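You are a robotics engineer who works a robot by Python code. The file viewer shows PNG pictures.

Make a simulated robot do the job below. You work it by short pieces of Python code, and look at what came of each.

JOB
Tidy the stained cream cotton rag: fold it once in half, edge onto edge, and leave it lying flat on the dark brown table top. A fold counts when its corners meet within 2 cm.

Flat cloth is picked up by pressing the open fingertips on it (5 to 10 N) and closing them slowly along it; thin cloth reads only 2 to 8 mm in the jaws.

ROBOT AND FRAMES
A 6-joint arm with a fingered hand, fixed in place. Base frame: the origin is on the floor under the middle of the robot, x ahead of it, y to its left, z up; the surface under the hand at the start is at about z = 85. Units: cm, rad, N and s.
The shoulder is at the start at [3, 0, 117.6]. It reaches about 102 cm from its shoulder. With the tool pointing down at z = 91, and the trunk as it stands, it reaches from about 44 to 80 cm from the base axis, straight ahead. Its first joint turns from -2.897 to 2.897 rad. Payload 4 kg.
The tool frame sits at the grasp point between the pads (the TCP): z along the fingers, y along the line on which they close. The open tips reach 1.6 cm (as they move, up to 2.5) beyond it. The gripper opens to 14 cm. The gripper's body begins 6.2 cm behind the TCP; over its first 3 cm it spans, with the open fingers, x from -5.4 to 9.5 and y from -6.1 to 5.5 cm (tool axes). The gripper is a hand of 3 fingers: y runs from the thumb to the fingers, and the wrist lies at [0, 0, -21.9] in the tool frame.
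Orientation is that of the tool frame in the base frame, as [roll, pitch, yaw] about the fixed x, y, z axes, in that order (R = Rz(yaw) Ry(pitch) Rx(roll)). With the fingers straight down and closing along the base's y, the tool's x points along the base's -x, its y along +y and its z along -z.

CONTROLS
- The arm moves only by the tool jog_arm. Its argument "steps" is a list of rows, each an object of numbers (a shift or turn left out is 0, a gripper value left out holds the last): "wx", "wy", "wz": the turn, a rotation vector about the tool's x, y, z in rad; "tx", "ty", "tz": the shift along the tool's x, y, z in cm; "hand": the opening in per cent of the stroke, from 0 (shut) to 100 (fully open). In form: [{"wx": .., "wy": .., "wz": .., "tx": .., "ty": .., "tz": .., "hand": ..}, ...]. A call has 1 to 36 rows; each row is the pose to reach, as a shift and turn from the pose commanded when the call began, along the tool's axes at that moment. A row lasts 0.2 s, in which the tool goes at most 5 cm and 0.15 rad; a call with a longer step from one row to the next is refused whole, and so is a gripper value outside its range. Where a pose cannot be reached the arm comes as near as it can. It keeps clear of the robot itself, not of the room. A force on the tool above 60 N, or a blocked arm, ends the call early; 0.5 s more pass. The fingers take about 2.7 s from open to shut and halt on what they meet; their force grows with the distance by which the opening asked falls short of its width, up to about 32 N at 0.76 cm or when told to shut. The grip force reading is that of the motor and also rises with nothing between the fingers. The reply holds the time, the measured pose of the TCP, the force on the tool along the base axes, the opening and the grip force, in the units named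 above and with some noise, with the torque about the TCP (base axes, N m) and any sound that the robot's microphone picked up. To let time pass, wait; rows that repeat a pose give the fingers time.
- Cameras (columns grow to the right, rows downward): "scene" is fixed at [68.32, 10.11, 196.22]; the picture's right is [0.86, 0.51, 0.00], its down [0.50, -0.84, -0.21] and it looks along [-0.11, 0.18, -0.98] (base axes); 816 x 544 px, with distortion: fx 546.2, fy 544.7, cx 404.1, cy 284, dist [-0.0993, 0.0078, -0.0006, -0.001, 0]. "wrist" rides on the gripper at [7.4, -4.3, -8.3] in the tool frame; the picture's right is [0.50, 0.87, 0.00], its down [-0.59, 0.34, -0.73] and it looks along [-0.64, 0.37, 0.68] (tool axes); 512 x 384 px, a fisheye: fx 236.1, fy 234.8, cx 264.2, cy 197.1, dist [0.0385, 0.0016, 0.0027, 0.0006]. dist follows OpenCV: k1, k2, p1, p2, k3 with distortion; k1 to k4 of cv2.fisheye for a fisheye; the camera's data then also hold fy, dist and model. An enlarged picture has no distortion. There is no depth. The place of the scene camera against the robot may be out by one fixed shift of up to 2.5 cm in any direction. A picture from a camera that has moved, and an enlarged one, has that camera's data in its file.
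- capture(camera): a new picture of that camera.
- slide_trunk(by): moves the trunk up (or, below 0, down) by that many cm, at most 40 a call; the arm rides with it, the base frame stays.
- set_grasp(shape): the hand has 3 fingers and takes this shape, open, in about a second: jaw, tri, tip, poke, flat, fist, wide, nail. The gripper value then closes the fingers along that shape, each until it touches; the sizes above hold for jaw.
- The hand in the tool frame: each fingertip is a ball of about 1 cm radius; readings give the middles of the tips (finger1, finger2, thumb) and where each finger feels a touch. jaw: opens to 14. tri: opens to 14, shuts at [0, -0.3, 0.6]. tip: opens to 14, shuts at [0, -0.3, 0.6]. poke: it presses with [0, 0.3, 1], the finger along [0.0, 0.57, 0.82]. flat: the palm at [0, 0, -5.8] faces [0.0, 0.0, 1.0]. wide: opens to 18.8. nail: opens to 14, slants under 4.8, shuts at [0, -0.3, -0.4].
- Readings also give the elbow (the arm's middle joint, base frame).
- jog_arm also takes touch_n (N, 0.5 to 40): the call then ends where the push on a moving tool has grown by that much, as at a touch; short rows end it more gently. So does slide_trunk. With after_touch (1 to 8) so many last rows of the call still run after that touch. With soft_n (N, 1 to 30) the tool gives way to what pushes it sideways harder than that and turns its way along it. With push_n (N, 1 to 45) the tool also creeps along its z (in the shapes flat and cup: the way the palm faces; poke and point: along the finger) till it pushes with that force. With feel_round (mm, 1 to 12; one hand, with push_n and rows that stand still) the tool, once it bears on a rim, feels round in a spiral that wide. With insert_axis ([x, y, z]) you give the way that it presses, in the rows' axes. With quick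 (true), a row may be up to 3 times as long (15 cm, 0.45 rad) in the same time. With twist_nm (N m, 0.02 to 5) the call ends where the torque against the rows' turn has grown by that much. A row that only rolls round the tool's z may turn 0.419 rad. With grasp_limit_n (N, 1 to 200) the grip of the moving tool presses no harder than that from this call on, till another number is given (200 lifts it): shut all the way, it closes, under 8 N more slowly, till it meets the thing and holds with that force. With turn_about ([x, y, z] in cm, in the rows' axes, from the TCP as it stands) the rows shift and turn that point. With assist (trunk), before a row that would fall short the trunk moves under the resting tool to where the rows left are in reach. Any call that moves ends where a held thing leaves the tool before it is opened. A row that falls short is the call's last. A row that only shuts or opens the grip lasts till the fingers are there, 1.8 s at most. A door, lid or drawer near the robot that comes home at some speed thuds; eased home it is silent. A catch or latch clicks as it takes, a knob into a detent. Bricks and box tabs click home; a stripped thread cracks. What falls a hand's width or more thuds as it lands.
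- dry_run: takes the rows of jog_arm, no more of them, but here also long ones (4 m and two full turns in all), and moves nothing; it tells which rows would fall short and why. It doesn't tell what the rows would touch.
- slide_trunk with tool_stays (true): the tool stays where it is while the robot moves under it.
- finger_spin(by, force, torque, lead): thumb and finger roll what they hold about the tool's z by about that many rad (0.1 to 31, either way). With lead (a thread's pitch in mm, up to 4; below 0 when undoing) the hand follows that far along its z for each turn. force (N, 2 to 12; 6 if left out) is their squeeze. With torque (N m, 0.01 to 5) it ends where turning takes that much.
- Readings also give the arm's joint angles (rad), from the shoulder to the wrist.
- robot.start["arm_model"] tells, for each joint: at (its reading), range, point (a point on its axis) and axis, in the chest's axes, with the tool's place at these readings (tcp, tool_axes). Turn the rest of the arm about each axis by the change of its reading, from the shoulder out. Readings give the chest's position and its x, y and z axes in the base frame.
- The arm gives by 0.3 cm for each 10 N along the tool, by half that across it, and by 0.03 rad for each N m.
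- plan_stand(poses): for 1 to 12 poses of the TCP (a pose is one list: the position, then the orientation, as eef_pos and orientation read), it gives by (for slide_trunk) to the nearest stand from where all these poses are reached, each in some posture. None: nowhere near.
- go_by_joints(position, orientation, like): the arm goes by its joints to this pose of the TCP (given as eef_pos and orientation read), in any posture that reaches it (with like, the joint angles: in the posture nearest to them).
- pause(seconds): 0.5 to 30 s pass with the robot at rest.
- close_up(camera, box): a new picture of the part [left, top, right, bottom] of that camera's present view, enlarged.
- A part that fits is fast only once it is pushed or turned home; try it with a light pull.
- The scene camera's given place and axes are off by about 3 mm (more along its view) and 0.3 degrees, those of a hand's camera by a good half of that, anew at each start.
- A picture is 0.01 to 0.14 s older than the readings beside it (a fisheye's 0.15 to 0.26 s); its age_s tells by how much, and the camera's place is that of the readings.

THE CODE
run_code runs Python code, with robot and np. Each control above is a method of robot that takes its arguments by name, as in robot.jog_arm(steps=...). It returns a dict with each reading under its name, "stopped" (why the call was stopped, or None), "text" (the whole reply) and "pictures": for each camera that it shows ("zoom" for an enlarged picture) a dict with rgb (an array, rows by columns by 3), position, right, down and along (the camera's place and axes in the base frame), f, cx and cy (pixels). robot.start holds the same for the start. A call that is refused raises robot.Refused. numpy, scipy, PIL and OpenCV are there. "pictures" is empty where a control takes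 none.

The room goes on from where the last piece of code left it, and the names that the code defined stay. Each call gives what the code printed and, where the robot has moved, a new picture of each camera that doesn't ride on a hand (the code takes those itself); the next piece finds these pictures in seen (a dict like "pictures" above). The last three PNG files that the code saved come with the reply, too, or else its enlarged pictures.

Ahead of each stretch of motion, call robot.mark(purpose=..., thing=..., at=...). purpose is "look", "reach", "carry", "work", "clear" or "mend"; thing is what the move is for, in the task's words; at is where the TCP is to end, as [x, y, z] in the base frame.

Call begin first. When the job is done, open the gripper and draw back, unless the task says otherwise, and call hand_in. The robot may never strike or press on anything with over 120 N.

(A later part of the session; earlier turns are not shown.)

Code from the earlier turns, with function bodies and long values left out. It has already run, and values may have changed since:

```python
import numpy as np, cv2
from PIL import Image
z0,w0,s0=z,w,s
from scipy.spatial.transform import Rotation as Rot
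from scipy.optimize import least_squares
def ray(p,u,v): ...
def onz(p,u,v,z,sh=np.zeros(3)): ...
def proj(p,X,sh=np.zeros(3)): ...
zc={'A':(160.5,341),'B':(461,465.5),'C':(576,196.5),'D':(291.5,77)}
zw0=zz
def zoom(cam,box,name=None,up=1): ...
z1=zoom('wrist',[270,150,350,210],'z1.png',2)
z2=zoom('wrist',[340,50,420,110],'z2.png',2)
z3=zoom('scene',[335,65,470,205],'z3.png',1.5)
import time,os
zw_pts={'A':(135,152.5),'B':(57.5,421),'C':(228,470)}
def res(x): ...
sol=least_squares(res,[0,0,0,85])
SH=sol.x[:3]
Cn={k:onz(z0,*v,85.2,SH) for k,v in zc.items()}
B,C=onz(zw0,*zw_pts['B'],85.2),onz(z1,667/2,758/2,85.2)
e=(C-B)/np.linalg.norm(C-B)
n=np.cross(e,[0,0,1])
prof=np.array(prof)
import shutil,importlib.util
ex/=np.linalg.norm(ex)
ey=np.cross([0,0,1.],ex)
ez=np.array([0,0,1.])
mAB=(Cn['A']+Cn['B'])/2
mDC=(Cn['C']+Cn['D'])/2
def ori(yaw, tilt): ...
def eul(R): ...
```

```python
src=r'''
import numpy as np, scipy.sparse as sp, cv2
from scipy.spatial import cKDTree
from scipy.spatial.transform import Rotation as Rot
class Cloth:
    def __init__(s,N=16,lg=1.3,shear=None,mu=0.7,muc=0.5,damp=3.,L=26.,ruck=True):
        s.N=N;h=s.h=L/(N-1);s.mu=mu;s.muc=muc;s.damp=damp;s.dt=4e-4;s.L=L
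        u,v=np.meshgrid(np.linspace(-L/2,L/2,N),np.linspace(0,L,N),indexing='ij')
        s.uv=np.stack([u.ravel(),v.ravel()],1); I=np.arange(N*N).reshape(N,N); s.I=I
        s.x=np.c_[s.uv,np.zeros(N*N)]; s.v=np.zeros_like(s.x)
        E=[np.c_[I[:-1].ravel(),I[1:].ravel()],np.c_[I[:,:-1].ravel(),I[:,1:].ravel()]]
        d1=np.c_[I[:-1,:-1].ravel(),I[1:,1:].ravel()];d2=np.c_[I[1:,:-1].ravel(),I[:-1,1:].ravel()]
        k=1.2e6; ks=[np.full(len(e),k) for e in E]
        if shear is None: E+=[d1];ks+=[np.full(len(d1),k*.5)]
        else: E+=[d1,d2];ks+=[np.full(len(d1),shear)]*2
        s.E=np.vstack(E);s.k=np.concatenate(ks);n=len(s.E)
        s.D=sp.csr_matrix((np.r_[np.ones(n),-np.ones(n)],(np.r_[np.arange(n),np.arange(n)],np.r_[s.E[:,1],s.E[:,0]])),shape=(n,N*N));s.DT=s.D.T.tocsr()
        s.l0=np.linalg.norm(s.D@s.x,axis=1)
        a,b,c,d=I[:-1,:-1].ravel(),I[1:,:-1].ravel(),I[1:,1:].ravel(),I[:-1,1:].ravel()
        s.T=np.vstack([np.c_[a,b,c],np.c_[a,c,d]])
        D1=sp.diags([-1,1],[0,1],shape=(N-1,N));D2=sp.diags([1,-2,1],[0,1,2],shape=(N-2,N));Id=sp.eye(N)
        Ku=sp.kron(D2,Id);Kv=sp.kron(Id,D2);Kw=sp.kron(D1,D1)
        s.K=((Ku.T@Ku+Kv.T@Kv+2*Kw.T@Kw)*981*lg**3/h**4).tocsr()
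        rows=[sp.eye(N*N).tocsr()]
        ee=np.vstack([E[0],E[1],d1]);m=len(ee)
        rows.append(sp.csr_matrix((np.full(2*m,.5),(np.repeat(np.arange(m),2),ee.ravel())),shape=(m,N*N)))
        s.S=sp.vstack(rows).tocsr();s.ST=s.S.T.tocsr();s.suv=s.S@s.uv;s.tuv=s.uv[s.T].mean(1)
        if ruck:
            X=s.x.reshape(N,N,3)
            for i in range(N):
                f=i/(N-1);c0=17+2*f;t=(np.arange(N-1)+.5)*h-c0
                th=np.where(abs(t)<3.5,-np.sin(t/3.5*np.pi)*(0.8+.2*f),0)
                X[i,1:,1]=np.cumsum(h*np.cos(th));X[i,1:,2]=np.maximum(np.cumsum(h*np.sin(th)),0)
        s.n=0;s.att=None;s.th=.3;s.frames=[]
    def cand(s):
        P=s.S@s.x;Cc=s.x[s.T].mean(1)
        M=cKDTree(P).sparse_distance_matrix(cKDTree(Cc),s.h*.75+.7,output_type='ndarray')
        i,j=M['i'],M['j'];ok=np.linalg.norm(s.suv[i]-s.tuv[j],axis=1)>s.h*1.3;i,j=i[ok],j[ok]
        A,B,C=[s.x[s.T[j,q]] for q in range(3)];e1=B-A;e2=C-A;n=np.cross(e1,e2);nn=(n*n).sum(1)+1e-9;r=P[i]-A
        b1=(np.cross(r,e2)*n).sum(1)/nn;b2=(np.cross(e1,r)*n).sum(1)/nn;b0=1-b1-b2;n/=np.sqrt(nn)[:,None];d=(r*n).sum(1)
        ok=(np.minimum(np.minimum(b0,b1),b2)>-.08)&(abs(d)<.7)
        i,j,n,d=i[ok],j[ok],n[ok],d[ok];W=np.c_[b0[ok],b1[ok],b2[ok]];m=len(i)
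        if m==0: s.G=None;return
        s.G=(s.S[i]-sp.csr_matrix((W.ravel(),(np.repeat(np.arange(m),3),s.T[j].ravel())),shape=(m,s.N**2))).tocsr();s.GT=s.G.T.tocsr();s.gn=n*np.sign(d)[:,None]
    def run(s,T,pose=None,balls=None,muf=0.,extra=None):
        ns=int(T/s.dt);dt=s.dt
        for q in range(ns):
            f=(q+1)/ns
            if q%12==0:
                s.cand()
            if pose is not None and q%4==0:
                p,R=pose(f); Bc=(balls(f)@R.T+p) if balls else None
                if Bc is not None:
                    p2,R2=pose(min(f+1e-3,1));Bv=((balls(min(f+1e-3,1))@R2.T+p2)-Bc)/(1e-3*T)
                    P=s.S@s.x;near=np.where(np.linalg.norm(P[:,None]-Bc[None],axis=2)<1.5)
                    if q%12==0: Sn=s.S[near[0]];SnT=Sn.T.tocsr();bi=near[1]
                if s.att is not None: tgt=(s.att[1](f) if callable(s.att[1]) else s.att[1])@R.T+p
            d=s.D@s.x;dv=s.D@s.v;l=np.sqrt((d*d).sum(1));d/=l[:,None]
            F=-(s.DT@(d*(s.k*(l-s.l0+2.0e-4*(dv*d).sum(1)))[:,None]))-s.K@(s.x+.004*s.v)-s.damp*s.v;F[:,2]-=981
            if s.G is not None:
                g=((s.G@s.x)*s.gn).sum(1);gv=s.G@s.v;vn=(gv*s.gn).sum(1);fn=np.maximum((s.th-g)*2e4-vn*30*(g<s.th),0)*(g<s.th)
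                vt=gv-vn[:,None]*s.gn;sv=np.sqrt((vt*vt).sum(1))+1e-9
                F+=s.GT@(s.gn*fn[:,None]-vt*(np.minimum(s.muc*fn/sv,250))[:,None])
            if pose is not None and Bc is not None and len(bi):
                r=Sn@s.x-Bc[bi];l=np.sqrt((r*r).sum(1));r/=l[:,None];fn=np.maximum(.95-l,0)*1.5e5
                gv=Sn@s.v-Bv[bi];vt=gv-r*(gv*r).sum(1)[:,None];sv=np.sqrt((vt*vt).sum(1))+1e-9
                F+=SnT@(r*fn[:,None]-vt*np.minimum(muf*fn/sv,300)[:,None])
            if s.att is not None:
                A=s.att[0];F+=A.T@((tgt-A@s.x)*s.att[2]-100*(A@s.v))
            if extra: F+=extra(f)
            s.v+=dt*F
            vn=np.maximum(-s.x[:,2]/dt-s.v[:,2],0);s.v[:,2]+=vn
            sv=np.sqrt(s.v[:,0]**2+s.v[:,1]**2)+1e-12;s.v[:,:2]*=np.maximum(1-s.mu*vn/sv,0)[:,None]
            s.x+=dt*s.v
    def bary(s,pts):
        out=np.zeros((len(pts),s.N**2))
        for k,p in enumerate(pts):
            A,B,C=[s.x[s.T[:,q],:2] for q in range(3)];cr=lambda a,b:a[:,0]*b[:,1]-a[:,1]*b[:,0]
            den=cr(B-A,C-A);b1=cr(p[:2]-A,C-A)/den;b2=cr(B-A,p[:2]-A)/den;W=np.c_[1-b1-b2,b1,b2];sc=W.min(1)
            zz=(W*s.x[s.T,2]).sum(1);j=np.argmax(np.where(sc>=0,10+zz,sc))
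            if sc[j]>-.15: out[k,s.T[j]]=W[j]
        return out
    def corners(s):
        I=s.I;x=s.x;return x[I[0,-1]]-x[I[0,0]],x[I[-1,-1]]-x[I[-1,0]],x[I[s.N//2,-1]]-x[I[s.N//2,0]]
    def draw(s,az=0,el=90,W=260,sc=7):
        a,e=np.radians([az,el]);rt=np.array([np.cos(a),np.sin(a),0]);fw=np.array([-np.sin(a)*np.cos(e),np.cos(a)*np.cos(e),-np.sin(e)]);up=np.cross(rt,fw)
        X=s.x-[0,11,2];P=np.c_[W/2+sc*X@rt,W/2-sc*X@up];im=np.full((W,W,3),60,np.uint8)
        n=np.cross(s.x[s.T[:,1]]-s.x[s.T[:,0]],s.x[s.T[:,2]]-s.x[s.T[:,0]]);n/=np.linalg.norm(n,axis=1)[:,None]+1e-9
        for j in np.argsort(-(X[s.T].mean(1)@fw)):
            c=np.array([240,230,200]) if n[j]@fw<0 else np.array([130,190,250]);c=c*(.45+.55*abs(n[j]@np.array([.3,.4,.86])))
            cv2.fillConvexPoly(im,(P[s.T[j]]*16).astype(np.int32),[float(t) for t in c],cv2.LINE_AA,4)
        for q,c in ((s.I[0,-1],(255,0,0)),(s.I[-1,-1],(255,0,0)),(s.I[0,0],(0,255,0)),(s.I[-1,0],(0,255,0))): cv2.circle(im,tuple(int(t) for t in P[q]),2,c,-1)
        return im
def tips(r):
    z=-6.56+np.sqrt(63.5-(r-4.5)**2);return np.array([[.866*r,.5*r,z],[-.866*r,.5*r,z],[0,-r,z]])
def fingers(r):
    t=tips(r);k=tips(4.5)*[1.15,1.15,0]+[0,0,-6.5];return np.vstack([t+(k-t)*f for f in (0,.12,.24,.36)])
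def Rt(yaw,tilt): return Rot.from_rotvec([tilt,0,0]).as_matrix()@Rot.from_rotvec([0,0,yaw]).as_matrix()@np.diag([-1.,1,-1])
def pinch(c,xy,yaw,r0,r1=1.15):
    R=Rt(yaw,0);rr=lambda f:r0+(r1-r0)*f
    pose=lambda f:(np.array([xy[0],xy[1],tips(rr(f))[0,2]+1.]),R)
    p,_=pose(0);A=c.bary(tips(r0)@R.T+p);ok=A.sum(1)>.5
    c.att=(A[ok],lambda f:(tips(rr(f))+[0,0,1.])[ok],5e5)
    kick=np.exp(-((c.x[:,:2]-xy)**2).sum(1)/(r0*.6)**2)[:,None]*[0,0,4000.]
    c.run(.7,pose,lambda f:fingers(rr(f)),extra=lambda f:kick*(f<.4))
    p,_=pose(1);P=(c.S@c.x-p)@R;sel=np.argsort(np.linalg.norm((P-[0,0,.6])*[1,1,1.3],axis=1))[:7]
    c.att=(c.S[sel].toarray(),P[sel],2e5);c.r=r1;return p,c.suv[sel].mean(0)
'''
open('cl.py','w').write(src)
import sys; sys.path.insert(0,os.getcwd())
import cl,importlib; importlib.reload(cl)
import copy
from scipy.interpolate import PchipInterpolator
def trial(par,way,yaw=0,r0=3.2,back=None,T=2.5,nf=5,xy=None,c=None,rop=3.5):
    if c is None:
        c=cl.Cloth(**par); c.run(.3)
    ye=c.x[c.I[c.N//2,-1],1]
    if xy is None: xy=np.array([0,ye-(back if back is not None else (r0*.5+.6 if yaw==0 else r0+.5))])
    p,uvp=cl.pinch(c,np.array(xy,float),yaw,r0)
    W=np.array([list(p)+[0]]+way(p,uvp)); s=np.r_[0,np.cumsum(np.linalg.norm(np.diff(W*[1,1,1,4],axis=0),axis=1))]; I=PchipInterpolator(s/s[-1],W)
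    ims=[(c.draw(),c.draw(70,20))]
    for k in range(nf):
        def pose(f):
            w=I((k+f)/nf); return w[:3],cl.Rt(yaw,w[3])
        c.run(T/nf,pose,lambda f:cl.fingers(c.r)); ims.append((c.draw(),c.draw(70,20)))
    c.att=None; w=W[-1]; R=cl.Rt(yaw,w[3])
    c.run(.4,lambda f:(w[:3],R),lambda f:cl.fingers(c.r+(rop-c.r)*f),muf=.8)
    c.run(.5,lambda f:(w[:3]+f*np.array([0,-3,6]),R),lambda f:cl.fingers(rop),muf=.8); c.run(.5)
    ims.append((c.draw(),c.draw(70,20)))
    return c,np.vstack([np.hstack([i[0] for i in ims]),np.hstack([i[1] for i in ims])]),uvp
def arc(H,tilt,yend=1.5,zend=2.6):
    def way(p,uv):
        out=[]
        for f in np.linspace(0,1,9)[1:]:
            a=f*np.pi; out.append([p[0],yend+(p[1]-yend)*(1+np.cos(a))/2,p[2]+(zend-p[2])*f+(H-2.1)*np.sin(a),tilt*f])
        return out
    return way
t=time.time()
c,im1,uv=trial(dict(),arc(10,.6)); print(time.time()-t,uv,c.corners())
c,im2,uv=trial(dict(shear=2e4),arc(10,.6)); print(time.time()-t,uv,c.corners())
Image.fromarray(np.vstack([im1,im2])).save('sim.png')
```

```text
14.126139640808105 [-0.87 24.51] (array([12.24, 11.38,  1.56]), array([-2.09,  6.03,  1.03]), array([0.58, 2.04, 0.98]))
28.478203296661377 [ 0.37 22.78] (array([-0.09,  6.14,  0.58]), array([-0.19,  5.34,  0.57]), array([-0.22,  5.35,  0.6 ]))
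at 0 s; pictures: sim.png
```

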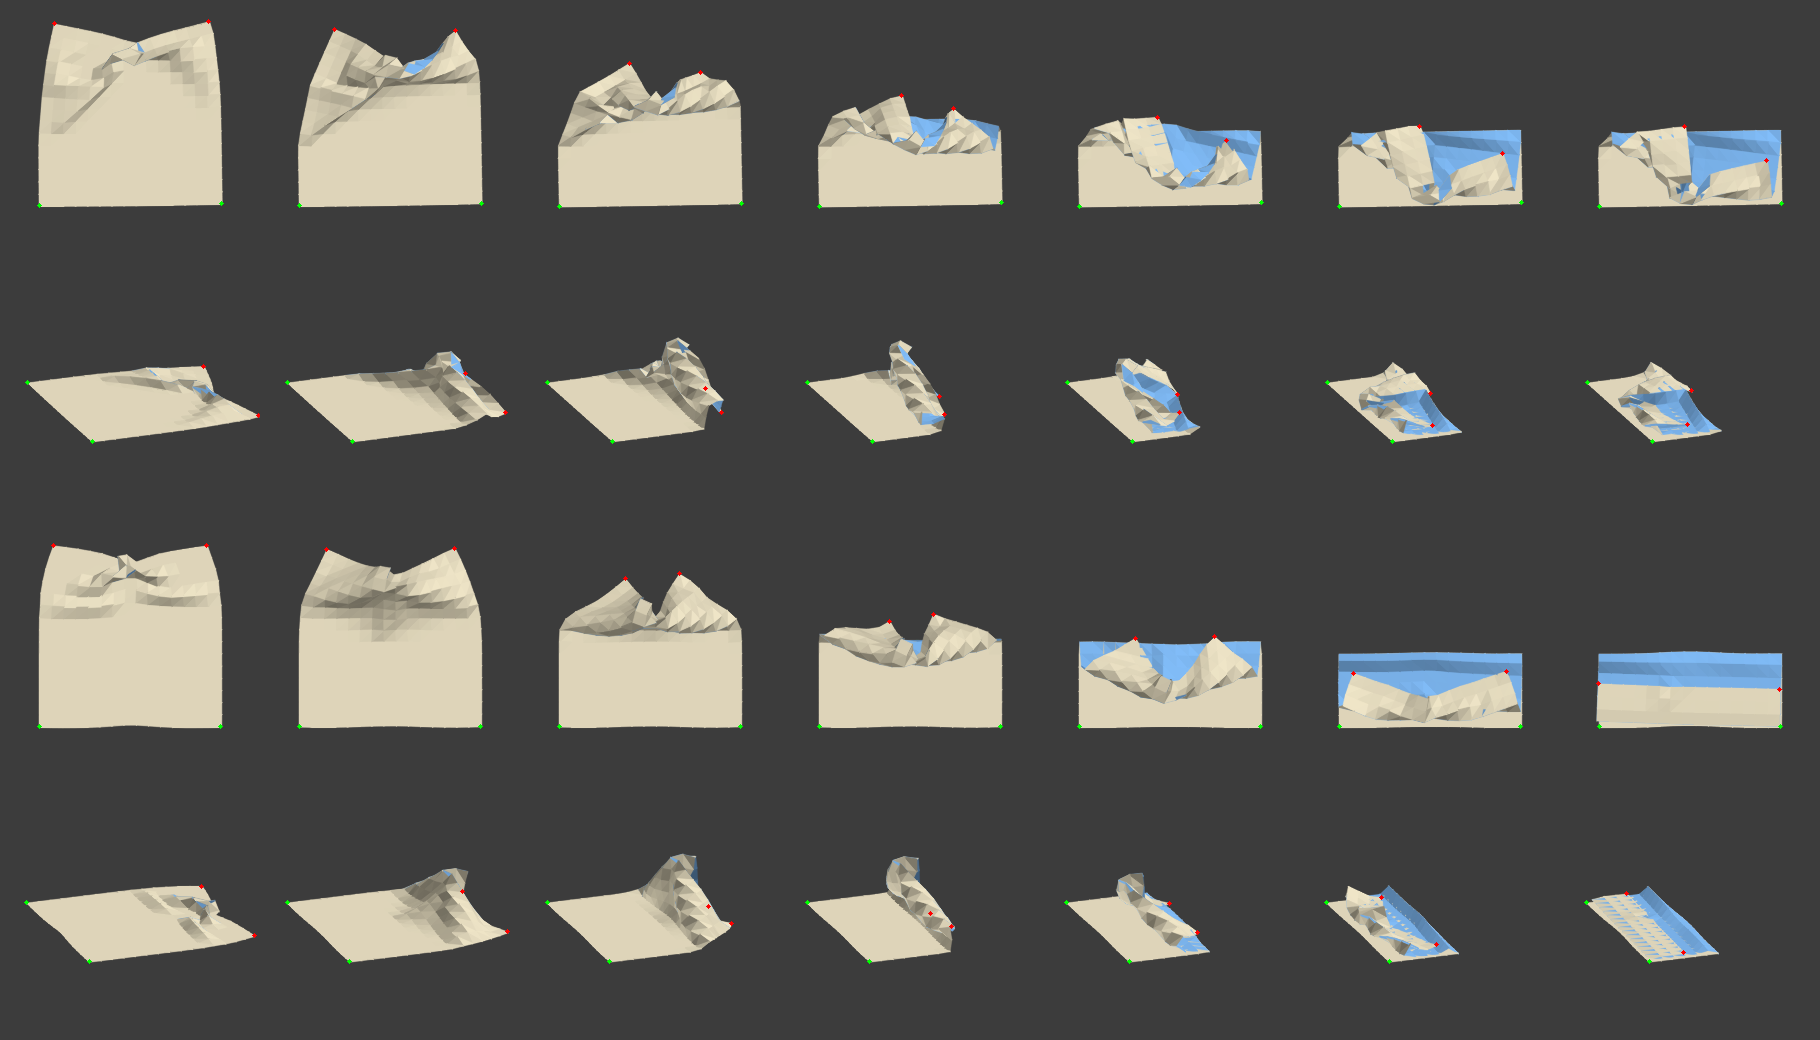

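```python
s=open('cl.py').read()
s=s.replace("def __init__(s,N=16,","def __init__(s,nl=False,N=16,").replace("s.N=N;h=","s.nl=nl;s.N=N;h=")
s=s.replace("        rows=[sp.eye","        s.Q=sp.vstack([Ku,Kv]).tocsr();s.QT=s.Q.T.tocsr();s.kb=981*lg**3/h**4\n        rows=[sp.eye")
s=s.replace("            if s.G is not None:\n                g=","            if s.nl:\n                kq=s.Q@s.x;th=2*np.arcsin(np.minimum(np.sqrt((kq*kq).sum(1))/(2*s.h),.995))+1e-4;F-=s.QT@(kq*(s.kb*(np.minimum(th/np.sin(th),10)-1))[:,None])\n            if s.G is not None:\n                g=")
s+=r'''
from scipy.interpolate import PchipInterpolator
def carry(c,W,yaw,T,nf,ims,balls=True):
    W=np.array(W,float);s=np.r_[0,np.cumsum(np.linalg.norm(np.diff(W*[1,1,1,4],axis=0),axis=1))];I=PchipInterpolator(s/s[-1],W)
    for k in range(nf):
        def pose(f):
            w=I((k+f)/nf);return w[:3],Rt(yaw,w[3])
        c.run(T/nf,pose,(lambda f:fingers(c.r)) if balls else None);snap(c,ims)
def snap(c,ims): ims.append(np.vstack([c.draw(W=200,sc=5.6),c.draw(75,15,W=200,sc=6.5)[35:150]]))
def release(c,w,yaw,ims,rop=3.,away=(0,-3,6),balls=True):
    c.att=None;R=Rt(yaw,w[3]);w=np.array(w)
    c.run(.4,lambda f:(w[:3],R),(lambda f:fingers(c.r+(rop-c.r)*f)) if balls else None,muf=.8);snap(c,ims)
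    c.run(.5,lambda f:(w[:3]+f*np.array(away),R),(lambda f:fingers(rop)) if balls else None,muf=.8);c.run(.5);snap(c,ims)
def arcw(p,H,tilt,yend,zend,t0=0,xend=None):
    xend=p[0] if xend is None else xend
    return [[xend+(p[0]-xend)*(1+np.cos(f*np.pi))/2,yend+(p[1]-yend)*(1+np.cos(f*np.pi))/2,p[2]+(zend-p[2])*f+(H-(p[2]+zend)/2)*np.sin(f*np.pi),t0+(tilt-t0)*min(1,f*1.3)] for f in np.linspace(0,1,11)]
def job(a):
    par,o=a;c=Cloth(**par);c.run(.3);ims=[];ye=c.x[c.I[c.N//2,-1],1];yaw=o.get('yaw',0);ideal=o.get('ideal')
    if ideal:
        p=np.array([0,ye-.5,0.]);P=(c.S@c.x-p)@Rt(yaw,0);sel=np.argsort(np.linalg.norm(P,axis=1))[:o.get('n',6)];c.att=(c.S[sel].toarray(),P[sel],2e5);c.r=1;uv=c.suv[sel].mean(0)
    else: p,uv=pinch(c,np.array([o.get('x',0),ye-o['back']]),yaw,o['r0'])
    snap(c,ims);W=arcw(p,o['H'],o['tilt'],o.get('yend',1.),o.get('zend',2.6))+o.get('more',[])
    carry(c,W,yaw,o.get('T',2.),5,ims,not ideal);release(c,W[-1],yaw,ims,o.get('rop',3.),o.get('away',(0,-3,6)),not ideal)
    e=[float(np.linalg.norm(k[:2])) for k in c.corners()];im=np.hstack(ims)
    cv2.putText(im,f"{par} {o} -> {e[0]:.1f} {e[1]:.1f} {e[2]:.1f} zmax {c.x[:,2].max():.1f}",(3,14),0,.45,(255,255,0),1)
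    return e,im,uv
if __name__=='__main__':
    import pickle,sys,multiprocessing as mp
    J=pickle.load(open(sys.argv[1],'rb'))
    with mp.Pool(2) as P: R=P.map(job,J,1)
    pickle.dump(R,open(sys.argv[1]+'.out','wb'))
'''
open('cl.py','w').write(s)
import pickle,subprocess
def batch(J,per=4,mod='cl.py'):
    pickle.dump(J,open('j.pk','wb')); t=time.time()
    o=subprocess.run([sys.executable,mod,'j.pk'],capture_output=True,text=True,env=dict(os.environ,OMP_NUM_THREADS='1',OPENBLAS_NUM_THREADS='1')); print(o.stderr[-1500:],time.time()-t)
    R=pickle.load(open('j.pk.out','rb'))
    for j,r in zip(J,R): print(j,np.array(r[0]),r[2])
    for k in range(0,len(R),per): Image.fromarray(np.vstack([r[1] for r in R[k:k+per]])).save(f'sim{k//per}.png')
M=[dict(),dict(shear=2e4),dict(nl=True),dict(nl=True,shear=2e4)]
batch([(m,dict(ideal=1,H=11,tilt=2.6,yend=.3,zend=1.5)) for m in M]+[(m,dict(yaw=np.pi,r0=3.,back=-.7,H=11,tilt=.9,yend=0)) for m in M])
```

```text
64.07487535476685
({}, {'ideal': 1, 'H': 11, 'tilt': 2.6, 'yend': 0.3, 'zend': 1.5}) [13.51  1.93  1.48] [ 0.   25.57]
({'shear': 20000.0}, {'ideal': 1, 'H': 11, 'tilt': 2.6, 'yend': 0.3, 'zend': 1.5}) [1.7  1.68 1.69] [ 0.   25.57]
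({'nl': True}, {'ideal': 1, 'H': 11, 'tilt': 2.6, 'yend': 0.3, 'zend': 1.5}) [12.46  2.28  1.52] [ 0.   25.57]
({'nl': True, 'shear': 20000.0}, {'ideal': 1, 'H': 11, 'tilt': 2.6, 'yend': 0.3, 'zend': 1.5}) [1.68 1.66 1.68] [ 0.   25.57]
({}, {'yaw': 3.141592653589793, 'r0': 3.0, 'back': -0.7, 'H': 11, 'tilt': 0.9, 'yend': 0}) [18.52  2.22  1.72] [-0.74 25.75]
({'shear': 20000.0}, {'yaw': 3.141592653589793, 'r0': 3.0, 'back': -0.7, 'H': 11, 'tilt': 0.9, 'yend': 0}) [1.74 1.74 1.74] [ 0.5  25.63]
({'nl': True}, {'yaw': 3.141592653589793, 'r0': 3.0, 'back': -0.7, 'H': 11, 'tilt': 0.9, 'yend': 0}) [14.12  6.26  2.79] [-0.74 25.75]
({'nl': True, 'shear': 20000.0}, {'yaw': 3.141592653589793, 'r0': 3.0, 'back': -0.7, 'H': 11, 'tilt': 0.9, 'yend': 0}) [1.69 1.71 1.7 ] [ 0.5  25.63]
at 0 s; pictures: sim0.png, sim1.png
```

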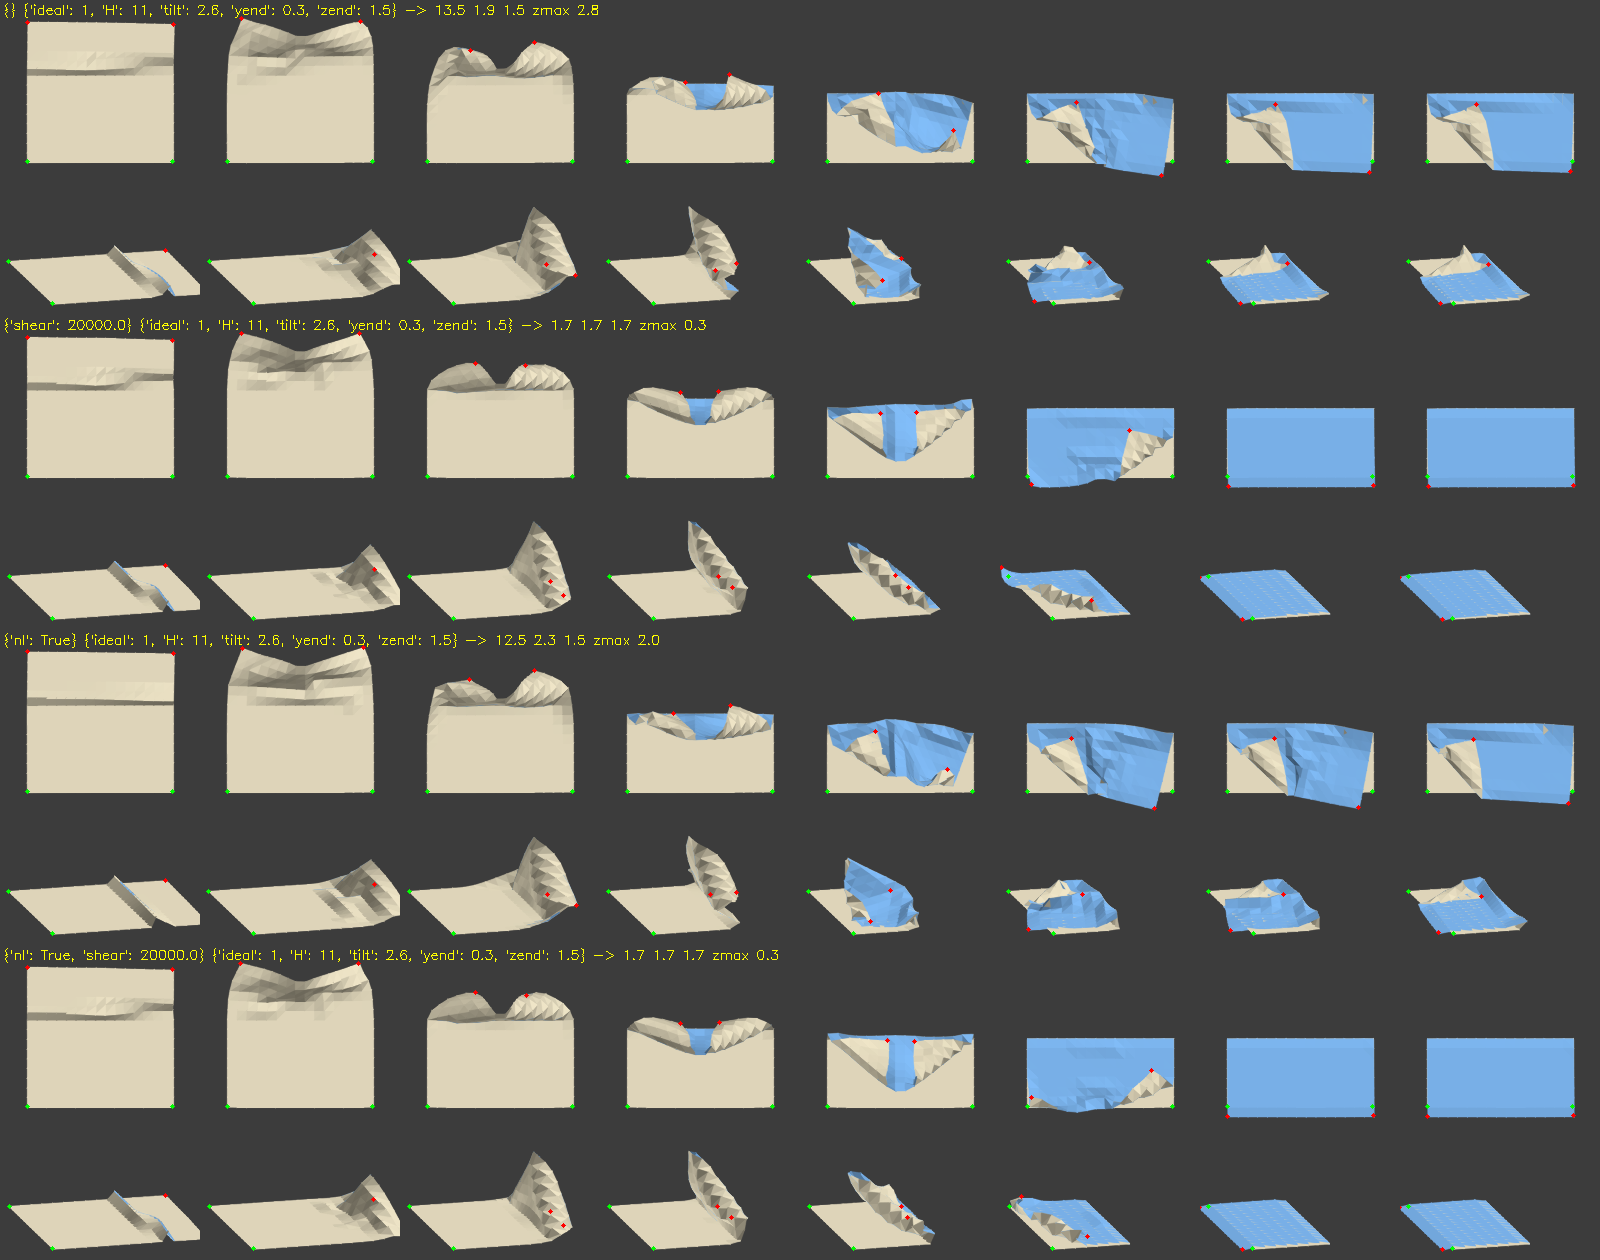

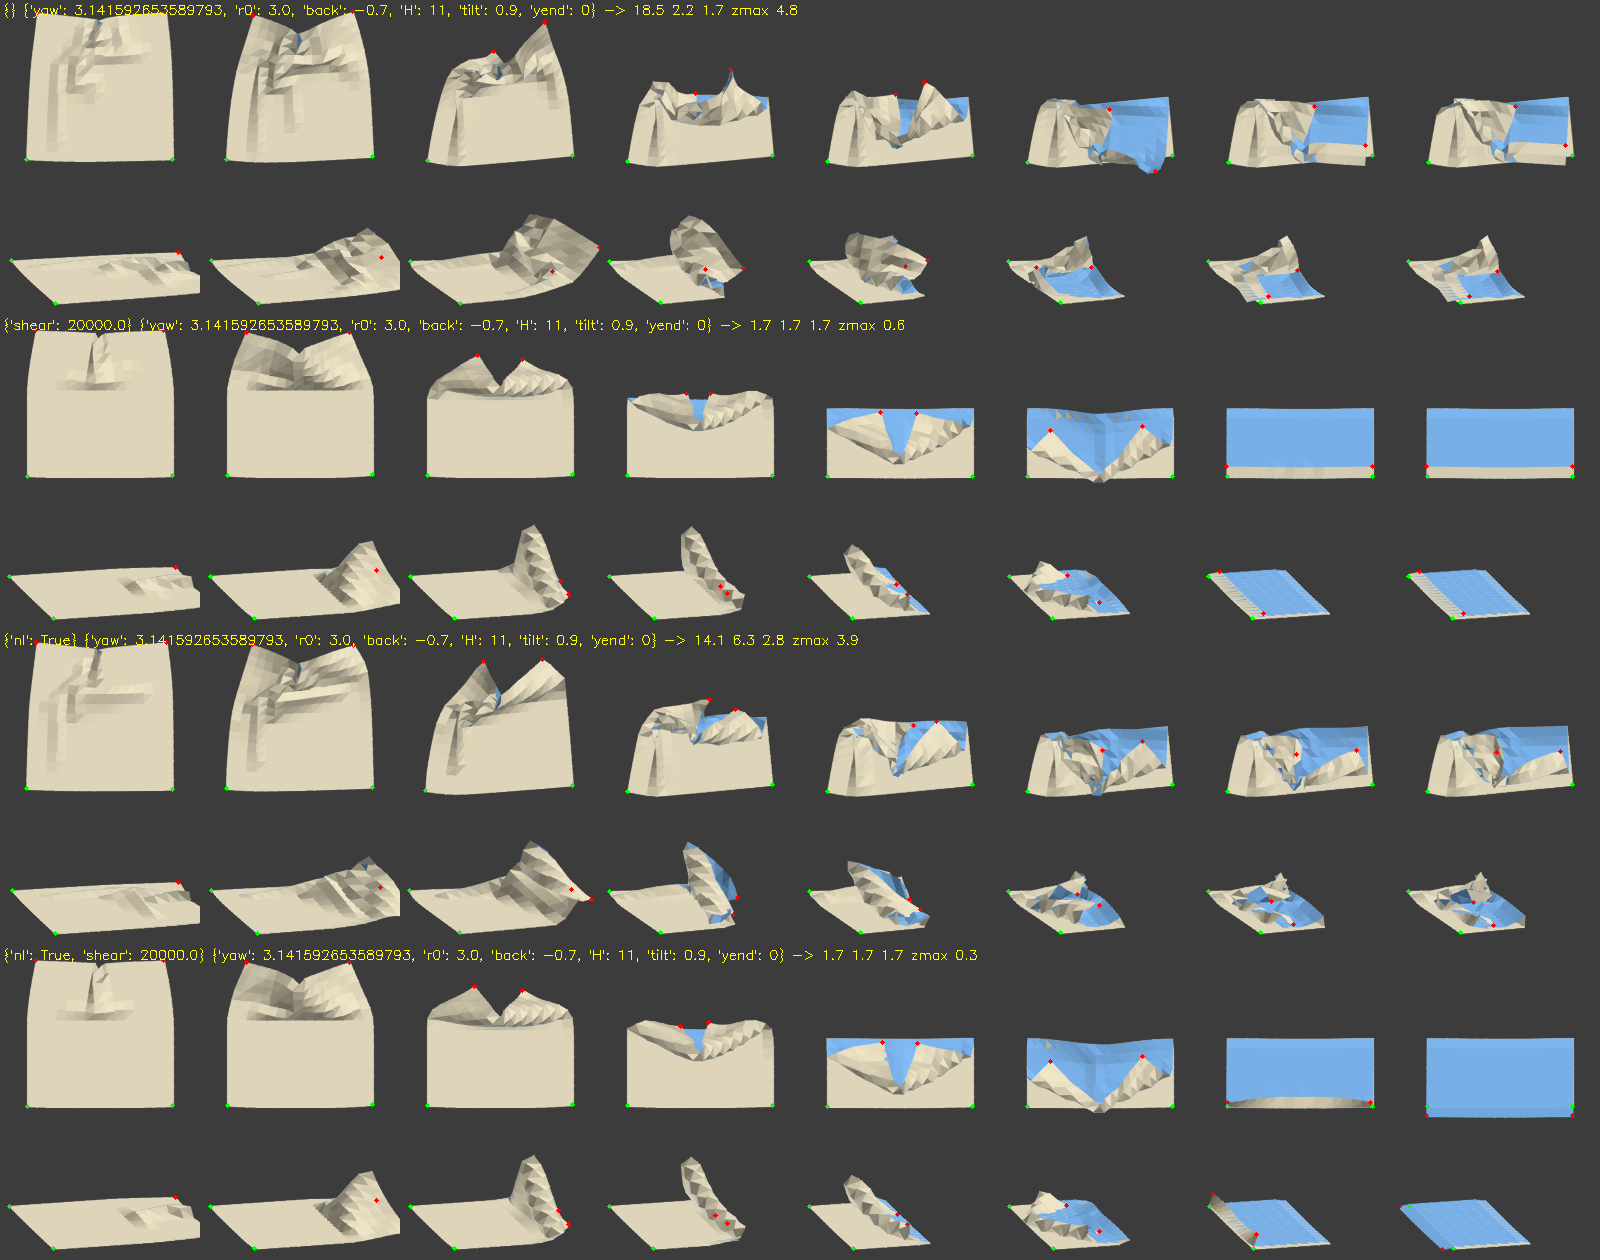

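```python
za=zoom('wrist',[300,110,360,170],None); zb=zoom('scene',[345,165,455,215],None); zd=zoom('wrist',[345,65,385,95],None)
def enh(q,up):
    g=q['rgb'].astype(float); g=(g-150)*2.2+128
    im=Image.fromarray(np.clip(g,0,255).astype(np.uint8)); return im.resize((int(im.width*up),int(im.height*up)),Image.BICUBIC)
enh(za,2).save('z1.png'); enh(zb,2).save('z2.png'); Image.fromarray(zd['rgb']).resize((1024,1024),Image.BICUBIC).save('z3.png')
print(za['f'],zb['f'],zd['f'])
```

```text
1748.8 4028.7 1910.0
at 0 s; pictures: z1.png, z2.png, z3.png
```

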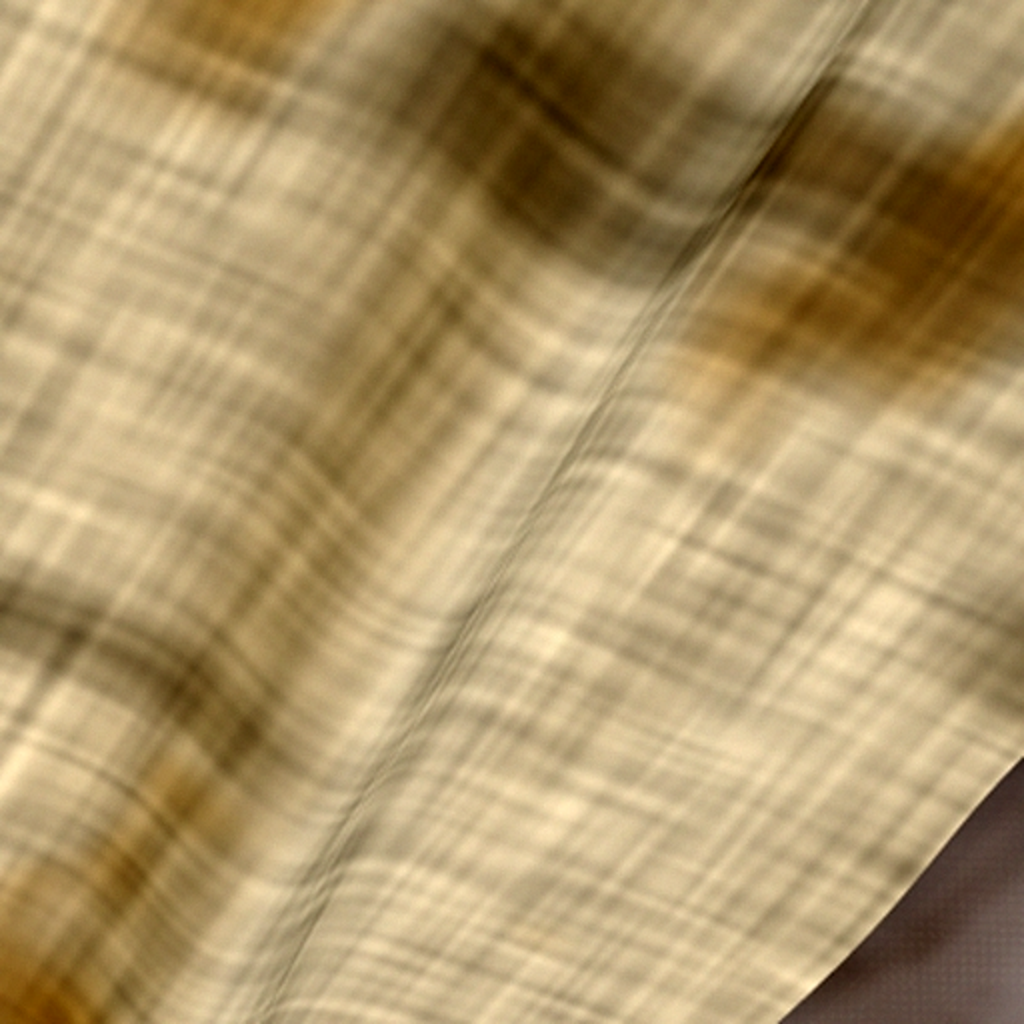

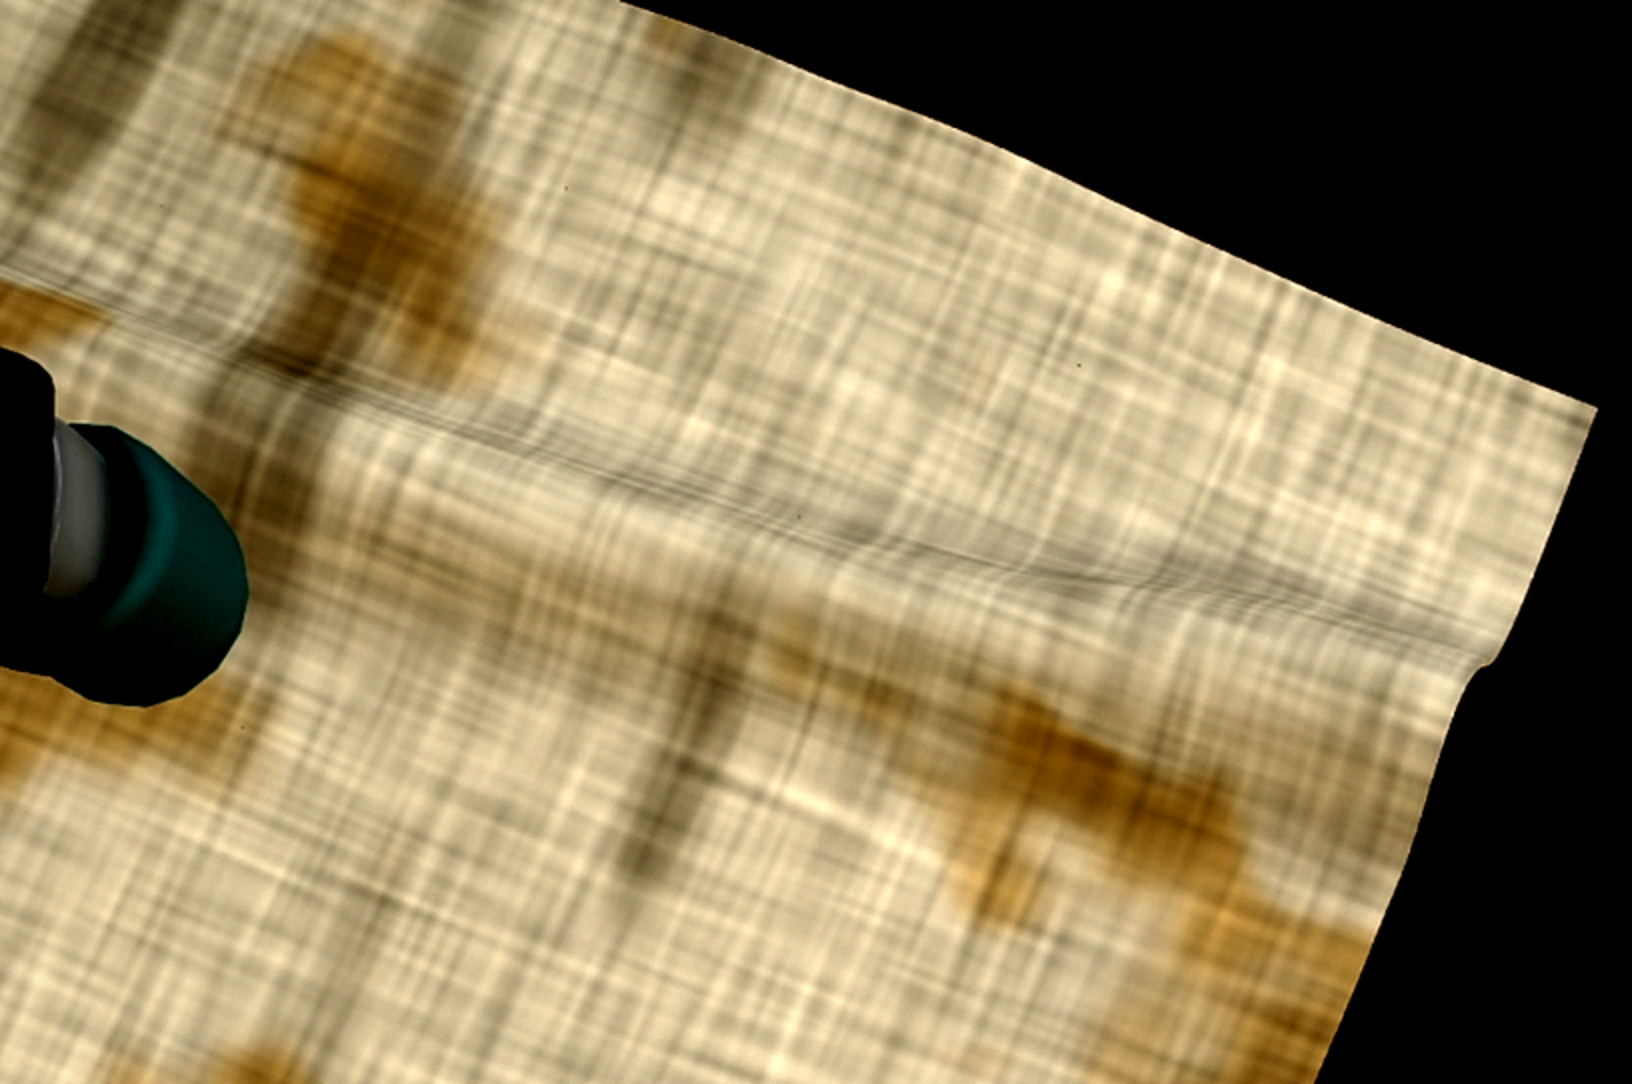

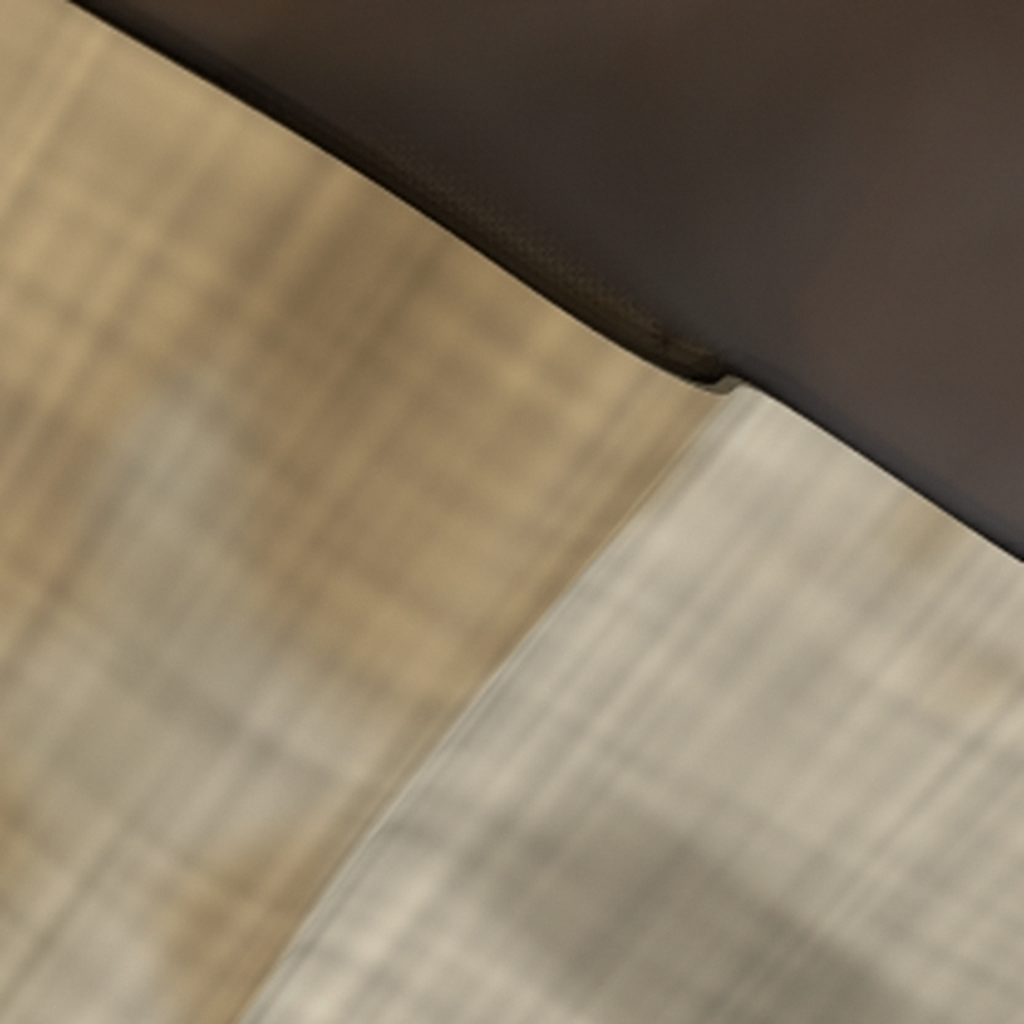

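```python
M=[dict(N=21,nl=True,shear=3e4,lg=1.2),dict(N=21,nl=True,lg=1.2)]
J=[]
for m in M:
    J+=[(m,dict(yaw=3.14,r0=3.,back=-.5,H=H,tilt=.9,yend=0)) for H in (6,10,14)]+[(m,dict(yaw=0,r0=2.8,back=1.9,H=10,tilt=.9,yend=0))]
batch(J)
```

```text
120.05477643013
({'N': 21, 'nl': True, 'shear': 30000.0, 'lg': 1.2}, {'yaw': 3.14, 'r0': 3.0, 'back': -0.5, 'H': 6, 'tilt': 0.9, 'yend': 0}) [1.42 0.53 0.76] [-0.19 25.72]
({'N': 21, 'nl': True, 'shear': 30000.0, 'lg': 1.2}, {'yaw': 3.14, 'r0': 3.0, 'back': -0.5, 'H': 10, 'tilt': 0.9, 'yend': 0}) [2.55 2.4  2.33] [-0.19 25.72]
({'N': 21, 'nl': True, 'shear': 30000.0, 'lg': 1.2}, {'yaw': 3.14, 'r0': 3.0, 'back': -0.5, 'H': 14, 'tilt': 0.9, 'yend': 0}) [16.42 16.92  2.25] [-0.19 25.72]
({'N': 21, 'nl': True, 'shear': 30000.0, 'lg': 1.2}, {'yaw': 0, 'r0': 2.8, 'back': 1.9, 'H': 10, 'tilt': 0.9, 'yend': 0}) [4.97 7.82 4.11] [-0.19 24.14]
({'N': 21, 'nl': True, 'lg': 1.2}, {'yaw': 3.14, 'r0': 3.0, 'back': -0.5, 'H': 6, 'tilt': 0.9, 'yend': 0}) [8.89 2.78 0.95] [ 0.   25.81]
({'N': 21, 'nl': True, 'lg': 1.2}, {'yaw': 3.14, 'r0': 3.0, 'back': -0.5, 'H': 10, 'tilt': 0.9, 'yend': 0}) [18.61  9.74  1.2 ] [ 0.   25.81]
({'N': 21, 'nl': True, 'lg': 1.2}, {'yaw': 3.14, 'r0': 3.0, 'back': -0.5, 'H': 14, 'tilt': 0.9, 'yend': 0}) [18.35 11.99  1.14] [ 0.   25.81]
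({'N': 21, 'nl': True, 'lg': 1.2}, {'yaw': 0, 'r0': 2.8, 'back': 1.9, 'H': 10, 'tilt': 0.9, 'yend': 0}) [14.08  3.13  1.1 ] [ 0.09 24.14]
at 0 s; pictures: sim0.png, sim1.png
```

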